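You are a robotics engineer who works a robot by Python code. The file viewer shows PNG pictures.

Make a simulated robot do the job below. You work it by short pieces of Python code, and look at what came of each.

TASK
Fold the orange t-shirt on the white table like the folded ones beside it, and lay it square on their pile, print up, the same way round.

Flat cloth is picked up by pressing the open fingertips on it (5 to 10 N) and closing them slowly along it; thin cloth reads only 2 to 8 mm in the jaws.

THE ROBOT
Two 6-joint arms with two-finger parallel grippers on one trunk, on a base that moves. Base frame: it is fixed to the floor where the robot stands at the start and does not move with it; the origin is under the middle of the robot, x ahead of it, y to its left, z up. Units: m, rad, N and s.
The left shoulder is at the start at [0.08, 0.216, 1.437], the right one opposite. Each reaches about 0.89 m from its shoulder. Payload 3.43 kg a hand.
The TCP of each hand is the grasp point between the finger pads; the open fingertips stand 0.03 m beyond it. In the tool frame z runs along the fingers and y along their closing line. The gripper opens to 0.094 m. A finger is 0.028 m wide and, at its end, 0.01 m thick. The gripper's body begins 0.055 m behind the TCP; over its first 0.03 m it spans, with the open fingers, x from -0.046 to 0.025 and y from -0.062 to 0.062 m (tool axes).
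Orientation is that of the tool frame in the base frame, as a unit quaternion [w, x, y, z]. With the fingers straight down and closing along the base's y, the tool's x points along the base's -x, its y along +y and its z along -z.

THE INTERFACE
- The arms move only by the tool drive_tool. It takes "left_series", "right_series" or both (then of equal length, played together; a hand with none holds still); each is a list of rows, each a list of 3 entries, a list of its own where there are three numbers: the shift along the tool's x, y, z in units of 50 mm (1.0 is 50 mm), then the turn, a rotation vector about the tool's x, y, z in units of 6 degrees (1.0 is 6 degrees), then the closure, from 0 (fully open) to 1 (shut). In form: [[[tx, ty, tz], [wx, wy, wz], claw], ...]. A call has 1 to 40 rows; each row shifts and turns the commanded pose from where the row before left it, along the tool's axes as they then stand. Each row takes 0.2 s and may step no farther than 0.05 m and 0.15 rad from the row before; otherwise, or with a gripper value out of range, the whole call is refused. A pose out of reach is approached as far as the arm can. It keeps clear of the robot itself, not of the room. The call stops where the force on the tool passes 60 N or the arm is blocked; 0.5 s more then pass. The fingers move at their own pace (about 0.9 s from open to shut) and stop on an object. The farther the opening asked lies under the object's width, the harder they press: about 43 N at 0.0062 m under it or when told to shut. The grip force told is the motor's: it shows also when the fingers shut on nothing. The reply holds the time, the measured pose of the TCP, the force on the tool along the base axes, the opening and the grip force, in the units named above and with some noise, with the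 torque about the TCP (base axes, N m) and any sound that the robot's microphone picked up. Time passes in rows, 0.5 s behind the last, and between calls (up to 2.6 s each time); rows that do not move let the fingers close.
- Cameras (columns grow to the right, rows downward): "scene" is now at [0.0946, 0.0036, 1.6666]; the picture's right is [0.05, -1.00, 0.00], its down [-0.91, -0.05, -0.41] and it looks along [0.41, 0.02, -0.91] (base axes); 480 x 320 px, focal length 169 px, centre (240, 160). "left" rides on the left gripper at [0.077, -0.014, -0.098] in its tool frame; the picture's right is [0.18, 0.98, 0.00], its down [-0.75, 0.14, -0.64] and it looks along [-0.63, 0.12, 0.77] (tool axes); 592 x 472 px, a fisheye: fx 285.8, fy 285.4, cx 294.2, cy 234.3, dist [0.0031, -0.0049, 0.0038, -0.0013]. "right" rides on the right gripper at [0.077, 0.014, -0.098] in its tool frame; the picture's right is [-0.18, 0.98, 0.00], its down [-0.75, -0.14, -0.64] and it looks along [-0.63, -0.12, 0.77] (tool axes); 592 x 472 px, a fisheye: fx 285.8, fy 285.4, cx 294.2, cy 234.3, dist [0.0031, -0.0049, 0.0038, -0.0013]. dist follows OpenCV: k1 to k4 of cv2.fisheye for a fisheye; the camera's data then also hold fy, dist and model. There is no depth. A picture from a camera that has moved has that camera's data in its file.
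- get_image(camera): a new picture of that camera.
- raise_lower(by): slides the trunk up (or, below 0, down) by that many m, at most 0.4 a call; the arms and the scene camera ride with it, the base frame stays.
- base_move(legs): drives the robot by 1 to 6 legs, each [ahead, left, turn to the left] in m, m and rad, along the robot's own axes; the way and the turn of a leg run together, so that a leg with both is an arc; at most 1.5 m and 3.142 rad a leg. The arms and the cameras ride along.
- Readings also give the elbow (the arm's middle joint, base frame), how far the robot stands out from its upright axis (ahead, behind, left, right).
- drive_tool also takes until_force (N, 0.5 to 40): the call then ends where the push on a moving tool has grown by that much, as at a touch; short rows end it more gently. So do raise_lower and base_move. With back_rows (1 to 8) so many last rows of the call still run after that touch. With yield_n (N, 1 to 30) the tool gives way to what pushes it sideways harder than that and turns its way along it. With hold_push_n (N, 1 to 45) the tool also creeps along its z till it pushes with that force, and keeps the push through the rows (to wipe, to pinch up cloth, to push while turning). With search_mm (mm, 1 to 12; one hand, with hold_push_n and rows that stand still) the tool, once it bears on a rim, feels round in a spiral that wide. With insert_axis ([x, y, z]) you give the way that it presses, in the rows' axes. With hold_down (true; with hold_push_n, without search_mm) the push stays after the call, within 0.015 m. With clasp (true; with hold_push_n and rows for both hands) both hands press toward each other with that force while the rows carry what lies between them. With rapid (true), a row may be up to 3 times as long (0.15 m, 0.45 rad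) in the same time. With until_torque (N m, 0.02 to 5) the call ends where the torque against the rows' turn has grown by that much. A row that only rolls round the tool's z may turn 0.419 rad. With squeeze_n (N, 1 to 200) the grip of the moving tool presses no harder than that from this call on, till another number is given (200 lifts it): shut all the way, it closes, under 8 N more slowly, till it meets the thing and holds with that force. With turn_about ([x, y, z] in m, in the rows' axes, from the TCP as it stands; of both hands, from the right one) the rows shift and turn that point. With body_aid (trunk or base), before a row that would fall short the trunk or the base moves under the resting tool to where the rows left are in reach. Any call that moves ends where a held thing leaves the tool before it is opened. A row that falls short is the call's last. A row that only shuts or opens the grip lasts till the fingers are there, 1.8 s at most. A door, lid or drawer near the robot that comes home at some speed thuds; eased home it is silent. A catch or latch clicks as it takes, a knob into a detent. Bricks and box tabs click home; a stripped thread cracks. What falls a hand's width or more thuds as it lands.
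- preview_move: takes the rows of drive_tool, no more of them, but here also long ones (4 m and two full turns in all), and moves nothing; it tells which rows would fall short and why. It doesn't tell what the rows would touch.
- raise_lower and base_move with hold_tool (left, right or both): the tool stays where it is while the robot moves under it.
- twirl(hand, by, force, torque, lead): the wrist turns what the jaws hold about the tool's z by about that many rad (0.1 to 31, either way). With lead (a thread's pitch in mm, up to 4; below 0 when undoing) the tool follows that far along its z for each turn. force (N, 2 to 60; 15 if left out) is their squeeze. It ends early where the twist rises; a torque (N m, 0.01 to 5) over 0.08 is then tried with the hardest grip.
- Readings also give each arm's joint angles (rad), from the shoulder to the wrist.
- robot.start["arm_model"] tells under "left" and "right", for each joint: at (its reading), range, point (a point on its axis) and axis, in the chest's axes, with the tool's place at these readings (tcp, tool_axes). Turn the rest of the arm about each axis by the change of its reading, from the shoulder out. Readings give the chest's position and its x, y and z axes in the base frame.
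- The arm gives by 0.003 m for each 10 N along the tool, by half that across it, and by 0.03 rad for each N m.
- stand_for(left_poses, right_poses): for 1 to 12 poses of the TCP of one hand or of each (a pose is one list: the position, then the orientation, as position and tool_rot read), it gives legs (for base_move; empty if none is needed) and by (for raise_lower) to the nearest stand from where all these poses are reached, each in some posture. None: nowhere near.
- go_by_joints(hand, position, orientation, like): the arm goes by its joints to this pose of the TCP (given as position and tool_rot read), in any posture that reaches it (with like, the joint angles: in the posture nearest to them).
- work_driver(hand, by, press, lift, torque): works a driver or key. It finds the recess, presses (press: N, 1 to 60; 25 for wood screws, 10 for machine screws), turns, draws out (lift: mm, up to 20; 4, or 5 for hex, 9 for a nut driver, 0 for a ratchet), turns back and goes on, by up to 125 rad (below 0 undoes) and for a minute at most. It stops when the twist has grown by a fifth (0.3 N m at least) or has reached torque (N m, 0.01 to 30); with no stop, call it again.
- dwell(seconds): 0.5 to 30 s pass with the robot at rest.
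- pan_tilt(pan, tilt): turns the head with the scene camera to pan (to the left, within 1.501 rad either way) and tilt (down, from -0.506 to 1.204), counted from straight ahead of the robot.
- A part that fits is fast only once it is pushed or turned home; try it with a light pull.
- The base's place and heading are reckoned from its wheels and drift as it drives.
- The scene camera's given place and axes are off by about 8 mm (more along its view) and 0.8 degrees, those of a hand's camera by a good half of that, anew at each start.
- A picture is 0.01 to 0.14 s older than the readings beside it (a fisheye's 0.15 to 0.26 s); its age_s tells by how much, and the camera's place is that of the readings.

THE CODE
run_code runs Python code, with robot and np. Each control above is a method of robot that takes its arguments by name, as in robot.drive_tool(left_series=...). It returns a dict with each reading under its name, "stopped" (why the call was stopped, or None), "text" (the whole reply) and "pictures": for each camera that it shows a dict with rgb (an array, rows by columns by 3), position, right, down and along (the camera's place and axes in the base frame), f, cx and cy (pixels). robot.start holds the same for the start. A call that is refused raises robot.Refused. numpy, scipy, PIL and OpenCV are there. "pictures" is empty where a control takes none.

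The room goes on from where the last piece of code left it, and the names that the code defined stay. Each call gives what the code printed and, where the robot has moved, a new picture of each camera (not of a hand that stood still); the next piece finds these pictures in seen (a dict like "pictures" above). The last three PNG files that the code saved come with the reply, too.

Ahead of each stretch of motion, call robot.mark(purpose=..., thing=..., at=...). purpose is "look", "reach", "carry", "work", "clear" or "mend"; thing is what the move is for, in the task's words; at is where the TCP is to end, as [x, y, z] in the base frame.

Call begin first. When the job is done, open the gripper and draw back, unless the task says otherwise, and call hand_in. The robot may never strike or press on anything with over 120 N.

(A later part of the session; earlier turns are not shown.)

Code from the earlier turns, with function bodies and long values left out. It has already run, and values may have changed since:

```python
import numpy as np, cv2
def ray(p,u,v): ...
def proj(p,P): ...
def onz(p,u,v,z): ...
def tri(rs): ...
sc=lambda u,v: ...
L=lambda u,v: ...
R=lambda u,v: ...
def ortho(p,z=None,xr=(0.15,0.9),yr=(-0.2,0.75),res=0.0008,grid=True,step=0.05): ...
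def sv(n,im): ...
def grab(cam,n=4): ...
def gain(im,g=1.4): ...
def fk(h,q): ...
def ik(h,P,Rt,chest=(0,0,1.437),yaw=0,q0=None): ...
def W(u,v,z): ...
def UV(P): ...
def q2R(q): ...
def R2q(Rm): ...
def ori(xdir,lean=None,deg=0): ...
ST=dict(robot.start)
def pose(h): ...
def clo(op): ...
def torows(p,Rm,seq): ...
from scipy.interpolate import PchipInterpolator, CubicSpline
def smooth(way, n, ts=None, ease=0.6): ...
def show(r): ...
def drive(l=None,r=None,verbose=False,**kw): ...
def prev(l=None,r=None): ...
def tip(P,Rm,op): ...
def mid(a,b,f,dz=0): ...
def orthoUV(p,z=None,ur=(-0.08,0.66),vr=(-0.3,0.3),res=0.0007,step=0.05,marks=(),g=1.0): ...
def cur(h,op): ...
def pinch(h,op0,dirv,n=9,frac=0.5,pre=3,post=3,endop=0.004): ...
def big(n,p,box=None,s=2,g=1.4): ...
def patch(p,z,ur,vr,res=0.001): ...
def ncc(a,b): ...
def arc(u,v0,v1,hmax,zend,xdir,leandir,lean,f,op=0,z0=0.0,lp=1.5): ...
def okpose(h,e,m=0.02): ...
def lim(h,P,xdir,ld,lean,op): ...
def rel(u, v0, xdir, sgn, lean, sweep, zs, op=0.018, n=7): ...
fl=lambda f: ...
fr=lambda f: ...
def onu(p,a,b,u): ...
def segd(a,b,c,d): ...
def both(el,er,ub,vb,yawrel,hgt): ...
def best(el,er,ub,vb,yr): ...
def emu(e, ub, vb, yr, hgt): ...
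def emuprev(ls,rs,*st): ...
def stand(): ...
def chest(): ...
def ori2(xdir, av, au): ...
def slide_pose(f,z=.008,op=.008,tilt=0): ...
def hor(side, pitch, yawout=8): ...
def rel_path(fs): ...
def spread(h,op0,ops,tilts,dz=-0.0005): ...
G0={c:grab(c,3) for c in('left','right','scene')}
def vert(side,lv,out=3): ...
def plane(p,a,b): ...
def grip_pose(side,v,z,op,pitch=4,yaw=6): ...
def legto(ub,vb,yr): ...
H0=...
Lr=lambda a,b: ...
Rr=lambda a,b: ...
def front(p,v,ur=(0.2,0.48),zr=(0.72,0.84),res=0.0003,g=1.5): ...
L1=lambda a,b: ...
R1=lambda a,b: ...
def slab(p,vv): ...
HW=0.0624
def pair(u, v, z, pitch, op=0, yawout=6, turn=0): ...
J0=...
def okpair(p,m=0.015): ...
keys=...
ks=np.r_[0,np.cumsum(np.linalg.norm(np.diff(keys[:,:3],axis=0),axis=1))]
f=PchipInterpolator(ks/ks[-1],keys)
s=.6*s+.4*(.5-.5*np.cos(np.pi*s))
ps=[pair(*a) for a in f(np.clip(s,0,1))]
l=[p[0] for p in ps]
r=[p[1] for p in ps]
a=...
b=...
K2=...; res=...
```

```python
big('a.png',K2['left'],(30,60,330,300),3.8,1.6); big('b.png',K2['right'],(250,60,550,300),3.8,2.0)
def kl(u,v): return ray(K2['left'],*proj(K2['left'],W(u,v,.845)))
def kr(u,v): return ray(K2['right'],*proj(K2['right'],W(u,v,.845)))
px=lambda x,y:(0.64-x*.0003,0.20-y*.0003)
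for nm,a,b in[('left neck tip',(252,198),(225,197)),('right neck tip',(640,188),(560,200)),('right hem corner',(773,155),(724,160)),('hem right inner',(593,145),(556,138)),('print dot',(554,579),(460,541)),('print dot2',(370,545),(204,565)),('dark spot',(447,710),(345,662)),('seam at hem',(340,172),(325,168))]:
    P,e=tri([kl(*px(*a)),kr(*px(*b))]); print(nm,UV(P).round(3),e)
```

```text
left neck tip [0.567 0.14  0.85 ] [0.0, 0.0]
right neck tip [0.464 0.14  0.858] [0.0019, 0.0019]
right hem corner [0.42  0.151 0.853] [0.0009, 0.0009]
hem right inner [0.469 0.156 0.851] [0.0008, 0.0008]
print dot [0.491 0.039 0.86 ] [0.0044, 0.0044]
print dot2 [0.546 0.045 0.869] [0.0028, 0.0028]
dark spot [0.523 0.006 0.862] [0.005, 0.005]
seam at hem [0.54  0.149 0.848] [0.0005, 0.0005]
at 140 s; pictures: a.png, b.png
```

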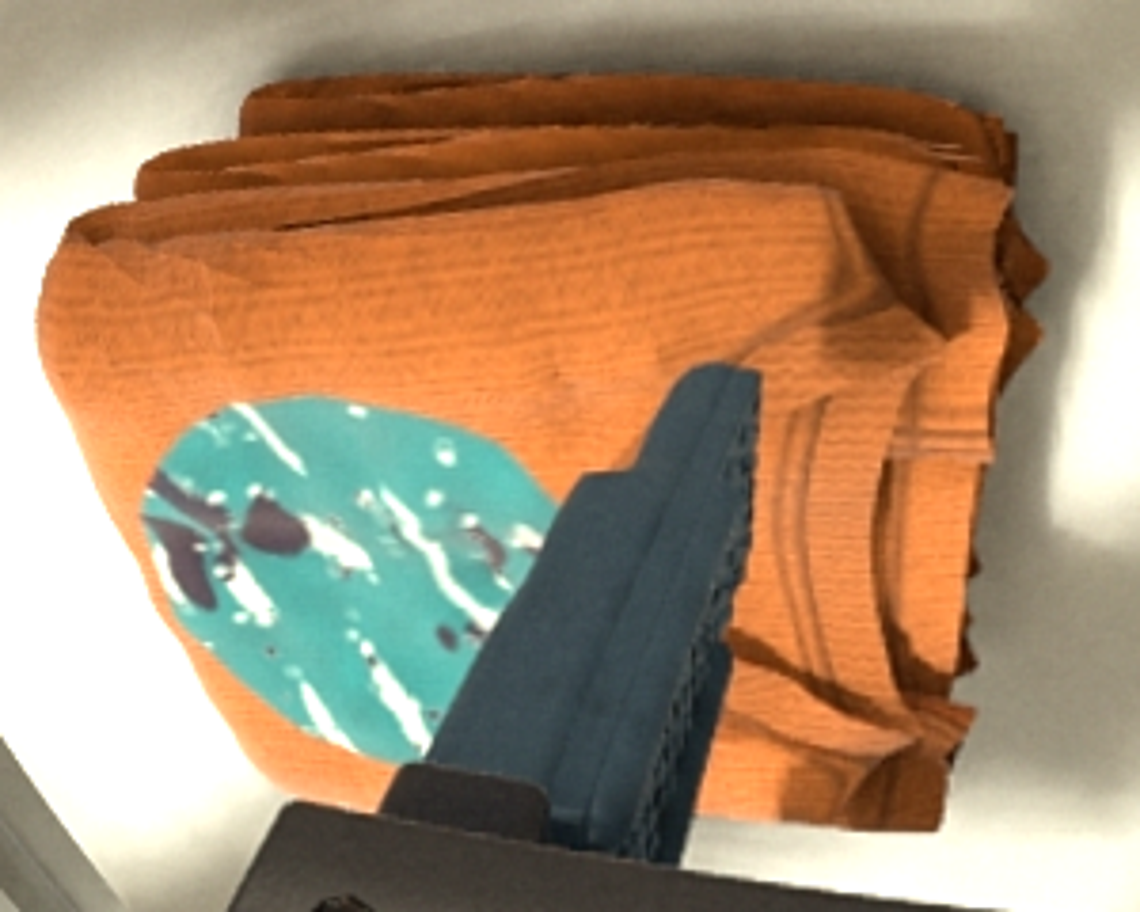

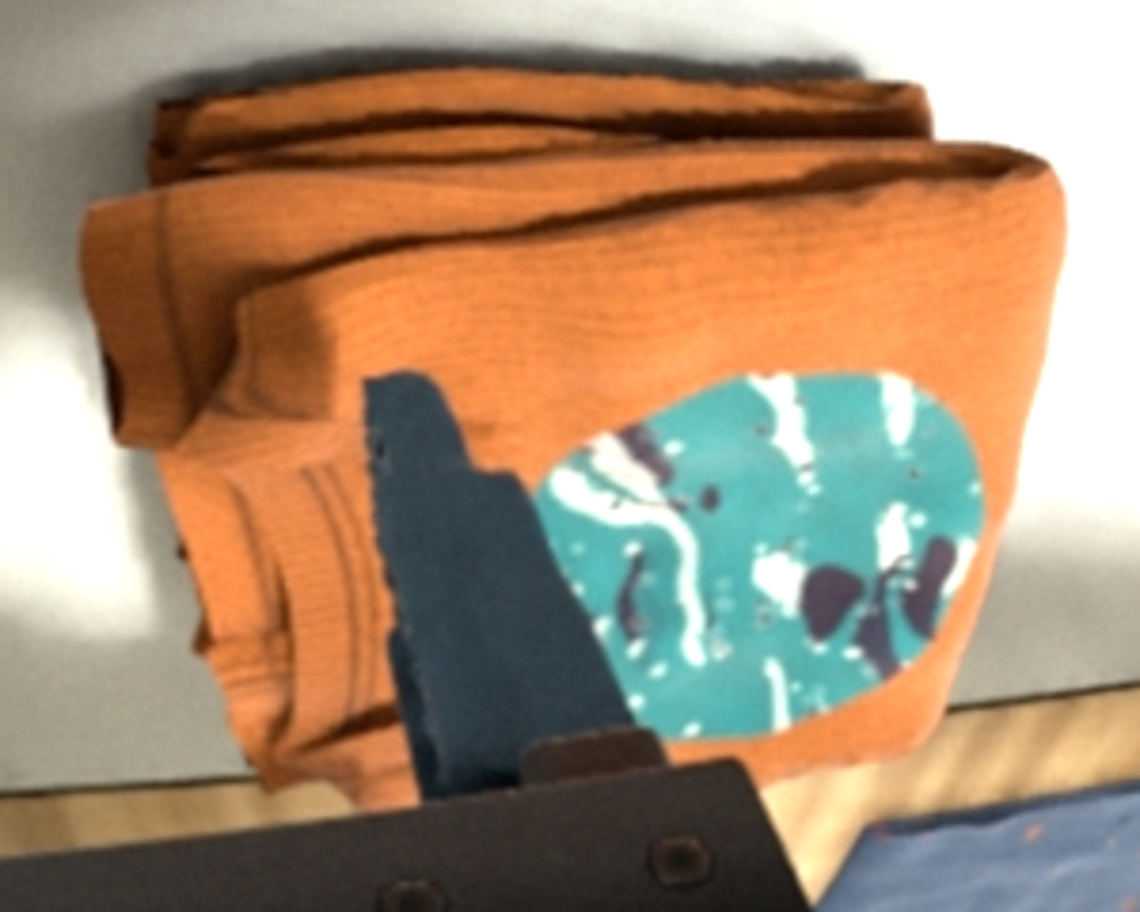

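```python
def hp(a): g=a[...,0]-a[...,1]*0.8+0.5*a[...,2]; return (g-cv2.GaussianBlur(g,(0,0),8))[...,None]
for uc,vc in[(.48,.04),(.49,.02),(.51,.02),(.53,.03),(.52,0),(.49,-.01),(.515,-.015),(.535,.0)]:
    b=(-1,0,0)
    for z in np.arange(.84,.885,.002):
        A=hp(patch(K2['left'],z,(uc-.016,uc+.016),(vc-.016,vc+.016)))
        for dv in np.arange(.002,.016,.002):
            Bp=hp(patch(K2['right'],z,(uc-.016,uc+.016),(vc+dv-.016,vc+dv+.016))); n0=min(len(A),len(Bp))
            s_=ncc(A[:n0],Bp[:n0])
            if s_>b[0]: b=(round(s_,2),round(z,3),round(dv,3))
    print(uc,vc,b)
# the same pair of cameras on the pile's own top, before the shirt was on it (left edge of the print and neck tips)
for nm,a,b in[('pile neck, middle',(.512,.134),(.500,.141))]:
    print(nm,UV(tri([ray(J0['left'],*proj(J0['left'],W(*a,.833))),ray(J0['right'],*proj(J0['right'],W(*b,.833)))])[0]).round(3))
sv('a.png',np.vstack([front(H0['left'],-.035,ur=(0.38,0.64),zr=(.76,.88),g=1.2),front(H0['left'],-.20,ur=(0.24,0.50),zr=(.76,.88),g=1.2)]))
```

```text
0.48 0.04 (np.float64(0.46), np.float64(0.884), np.float64(0.004))
0.49 0.02 (np.float64(0.63), np.float64(0.88), np.float64(0.006))
0.51 0.02 (np.float64(0.8), np.float64(0.86), np.float64(0.01))
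0.53 0.03 (np.float64(0.52), np.float64(0.864), np.float64(0.008))
0.52 0 (np.float64(0.63), np.float64(0.858), np.float64(0.012))
0.49 -0.01 (np.float64(0.83), np.float64(0.864), np.float64(0.012))
0.515 -0.015 (np.float64(0.81), np.float64(0.862), np.float64(0.014))
0.535 0.0 (np.float64(0.5), np.float64(0.862), np.float64(0.012))
pile neck, middle [0.505 0.15  0.822]
at 140 s; pictures: a.png
```

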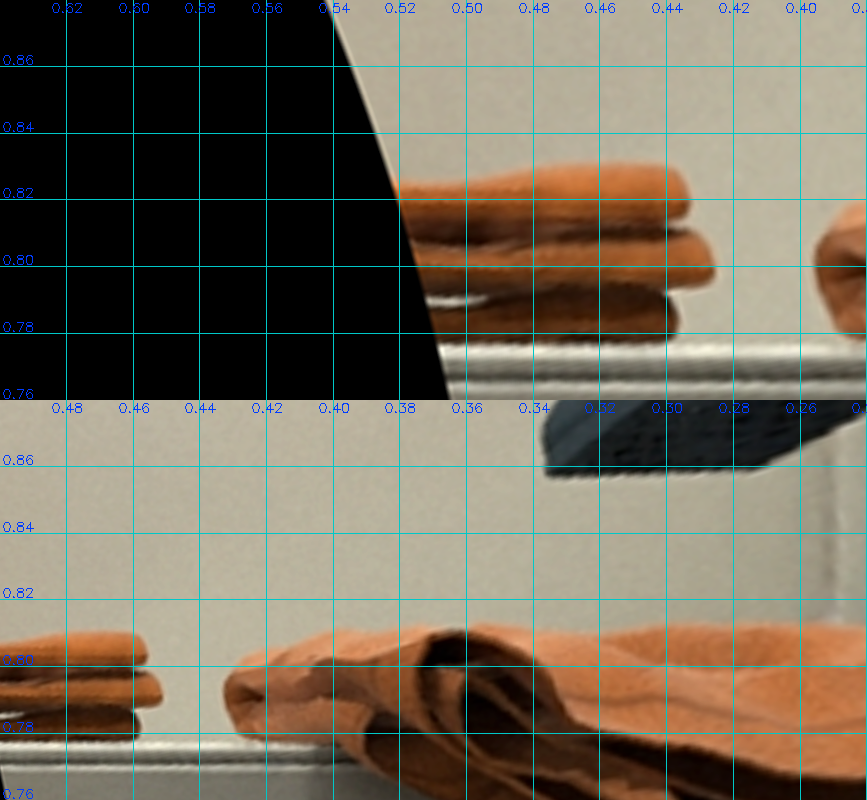

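```python
el=tip(W(.64,-.09,.97),hor('left',55,8),.094); er=tip(W(.34,-.09,.97),hor('right',55,8),.094)
robot.mark(purpose="clear",thing="folded orange t-shirt on the pile",at=el[0].round(3).tolist())
l=smooth([cur('left',.06),tip(W(.585,.10,.935),hor('left',74,6),.075),el],13,ts=[0,1,3.2],ease=.6)
r=smooth([cur('right',.06),tip(W(.425,.10,.935),hor('right',74,6),.075),er],13,ts=[0,1,3.2],ease=.6)
print([okpair(p,0) for p in zip(l,r)])
res=prev(l,r)
if 'every row' in res['text']:
    res=drive(l,r)
    M={c:grab(c,5) for c in('left','right','scene')}
    kw=dict(z=0.85,ur=(0.36,0.66),vr=(-0.10,0.21),res=0.00035,step=.02)
    sv('a.png',np.hstack([orthoUV(M['left'],g=1.2,**kw),orthoUV(M['right'],g=1.6,**kw)]))
    kw=dict(z=0.845,ur=(0.36,0.66),vr=(-0.10,0.21),res=0.00035,step=.02)
    sv('b.png',np.hstack([orthoUV(G0['scene'],g=1.1,**dict(kw,z=.833)),orthoUV(M['scene'],g=1.1,**dict(kw,z=.855))]))
```

```text
[True, True, True, True, True, True, True, True, True, True, True, True, True]
every row is in reach
t 143.0 stopped None
left [0.3667 0.5773 0.9946] tip uvz [ 0.6396 -0.0897  0.9702] F [-1.7, 0.5, 0.4] op 0.0927 grip 0.1 q [0.204, 0.129, 0.0, 2.37, 0.37, -1.944, -1.752] elb [0.054, 0.487, 0.93]
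right [0.4047 0.2711 0.9944] tip uvz [ 0.3393 -0.0888  0.97  ] F [-0.9, -0.6, 0.6] op 0.0938 grip 0.2 q [-0.513, 0.052, 0.0, 2.47, -0.274, -1.934, -1.108] elb [0.143, 0.075, 0.9241]
chest [-0.0333, 0.218, 1.2841] [-0.0322, 0.2219, 0.29]
at 143 s; pictures: scene, right, left, a.png, b.png
```

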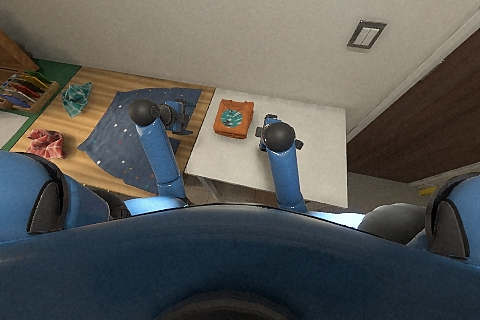

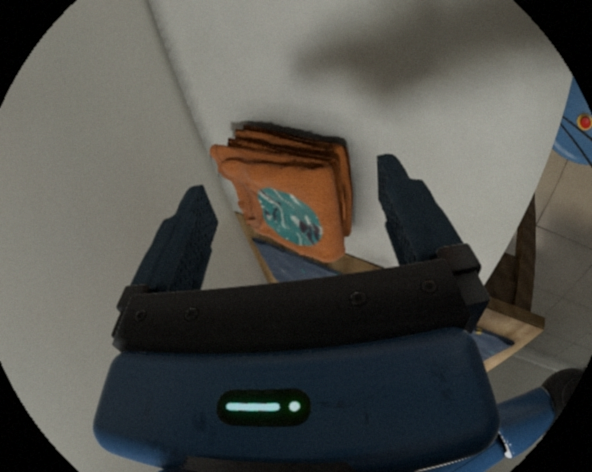

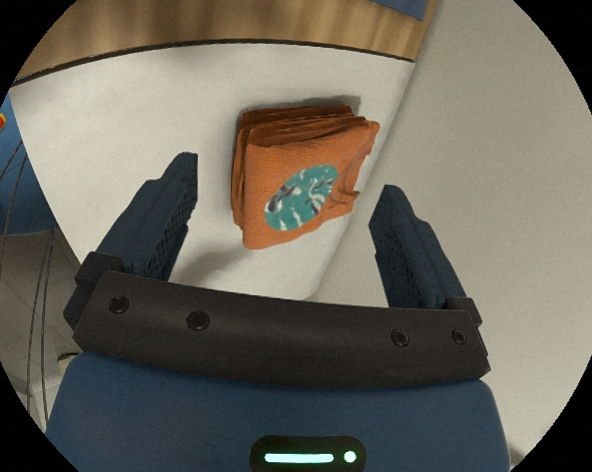

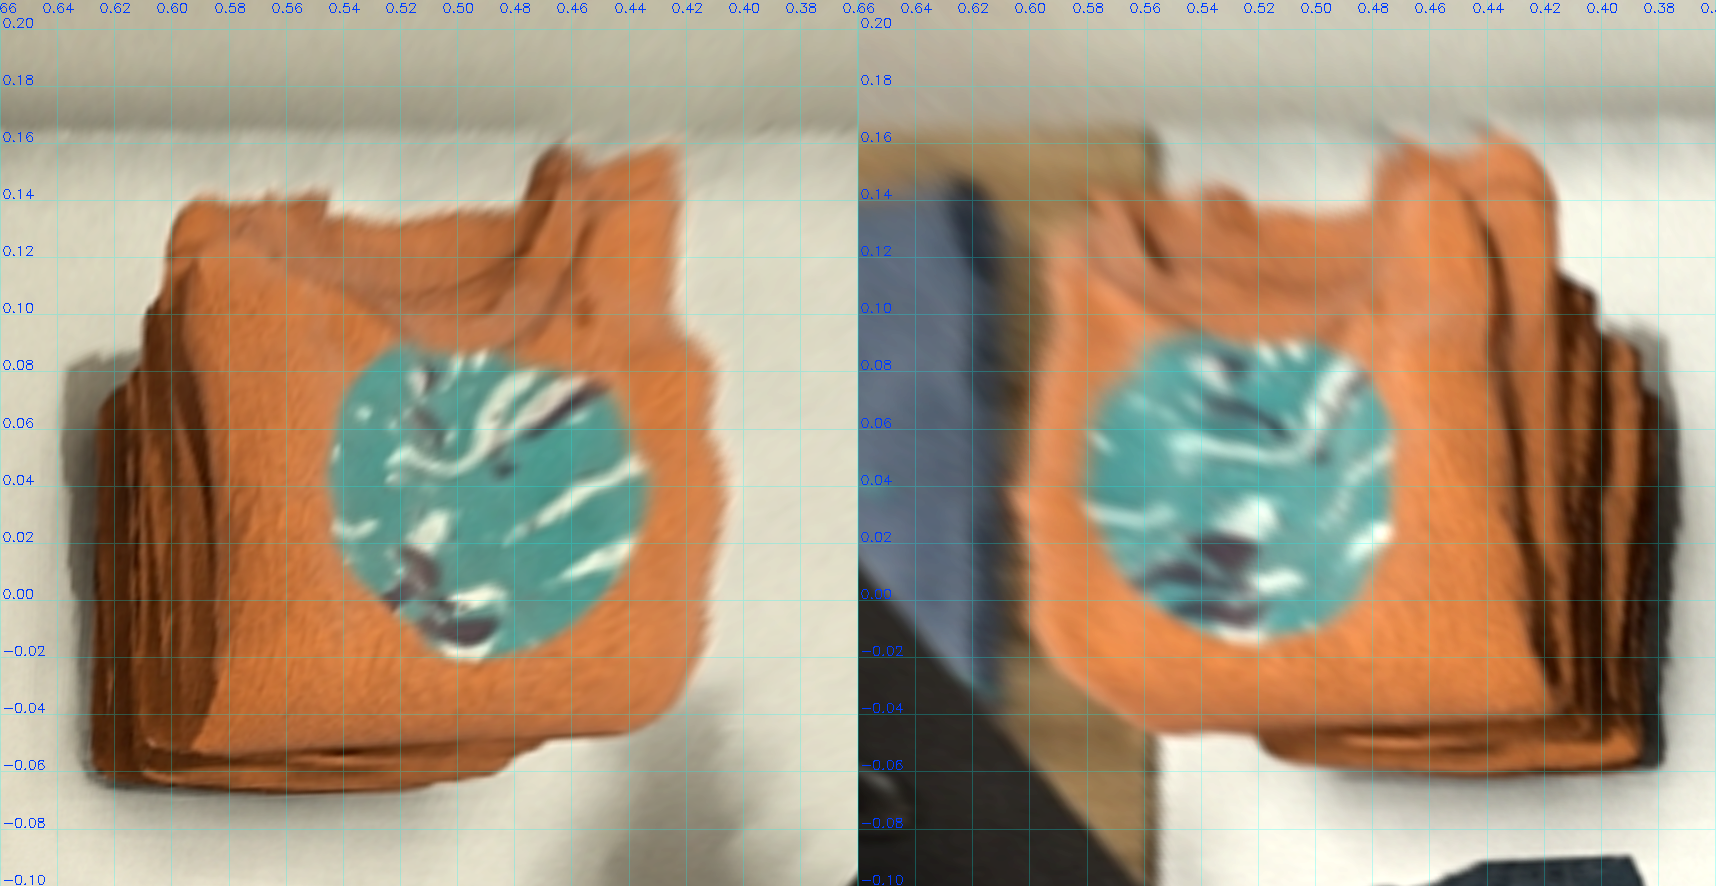

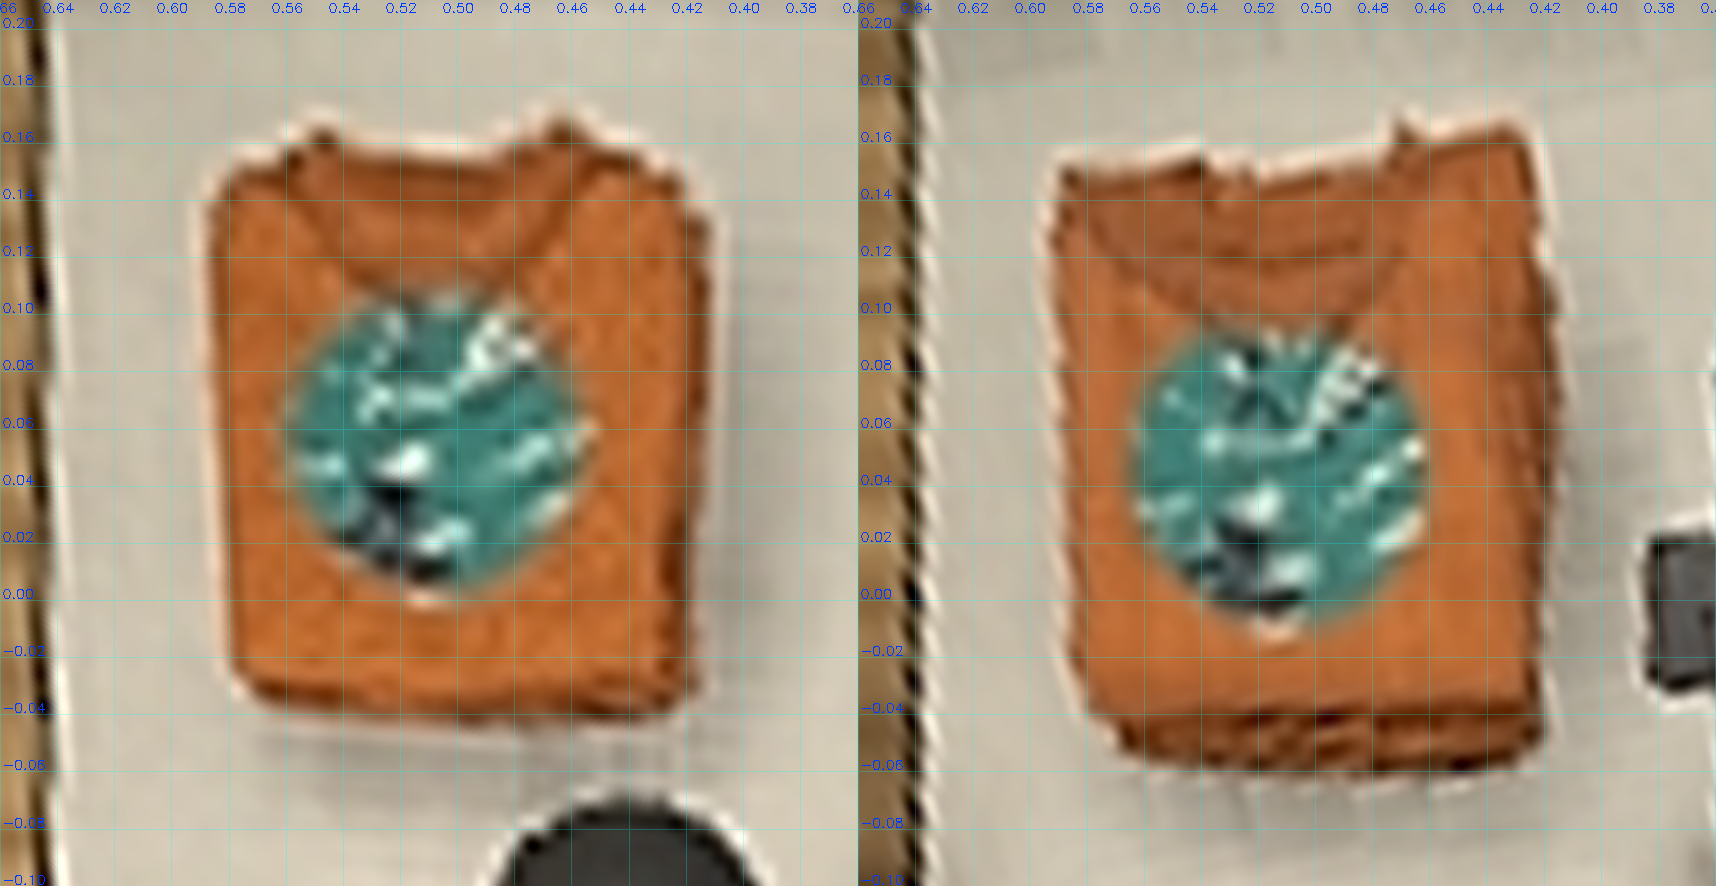

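Request:
hand_in()

```text
Handed in.
```

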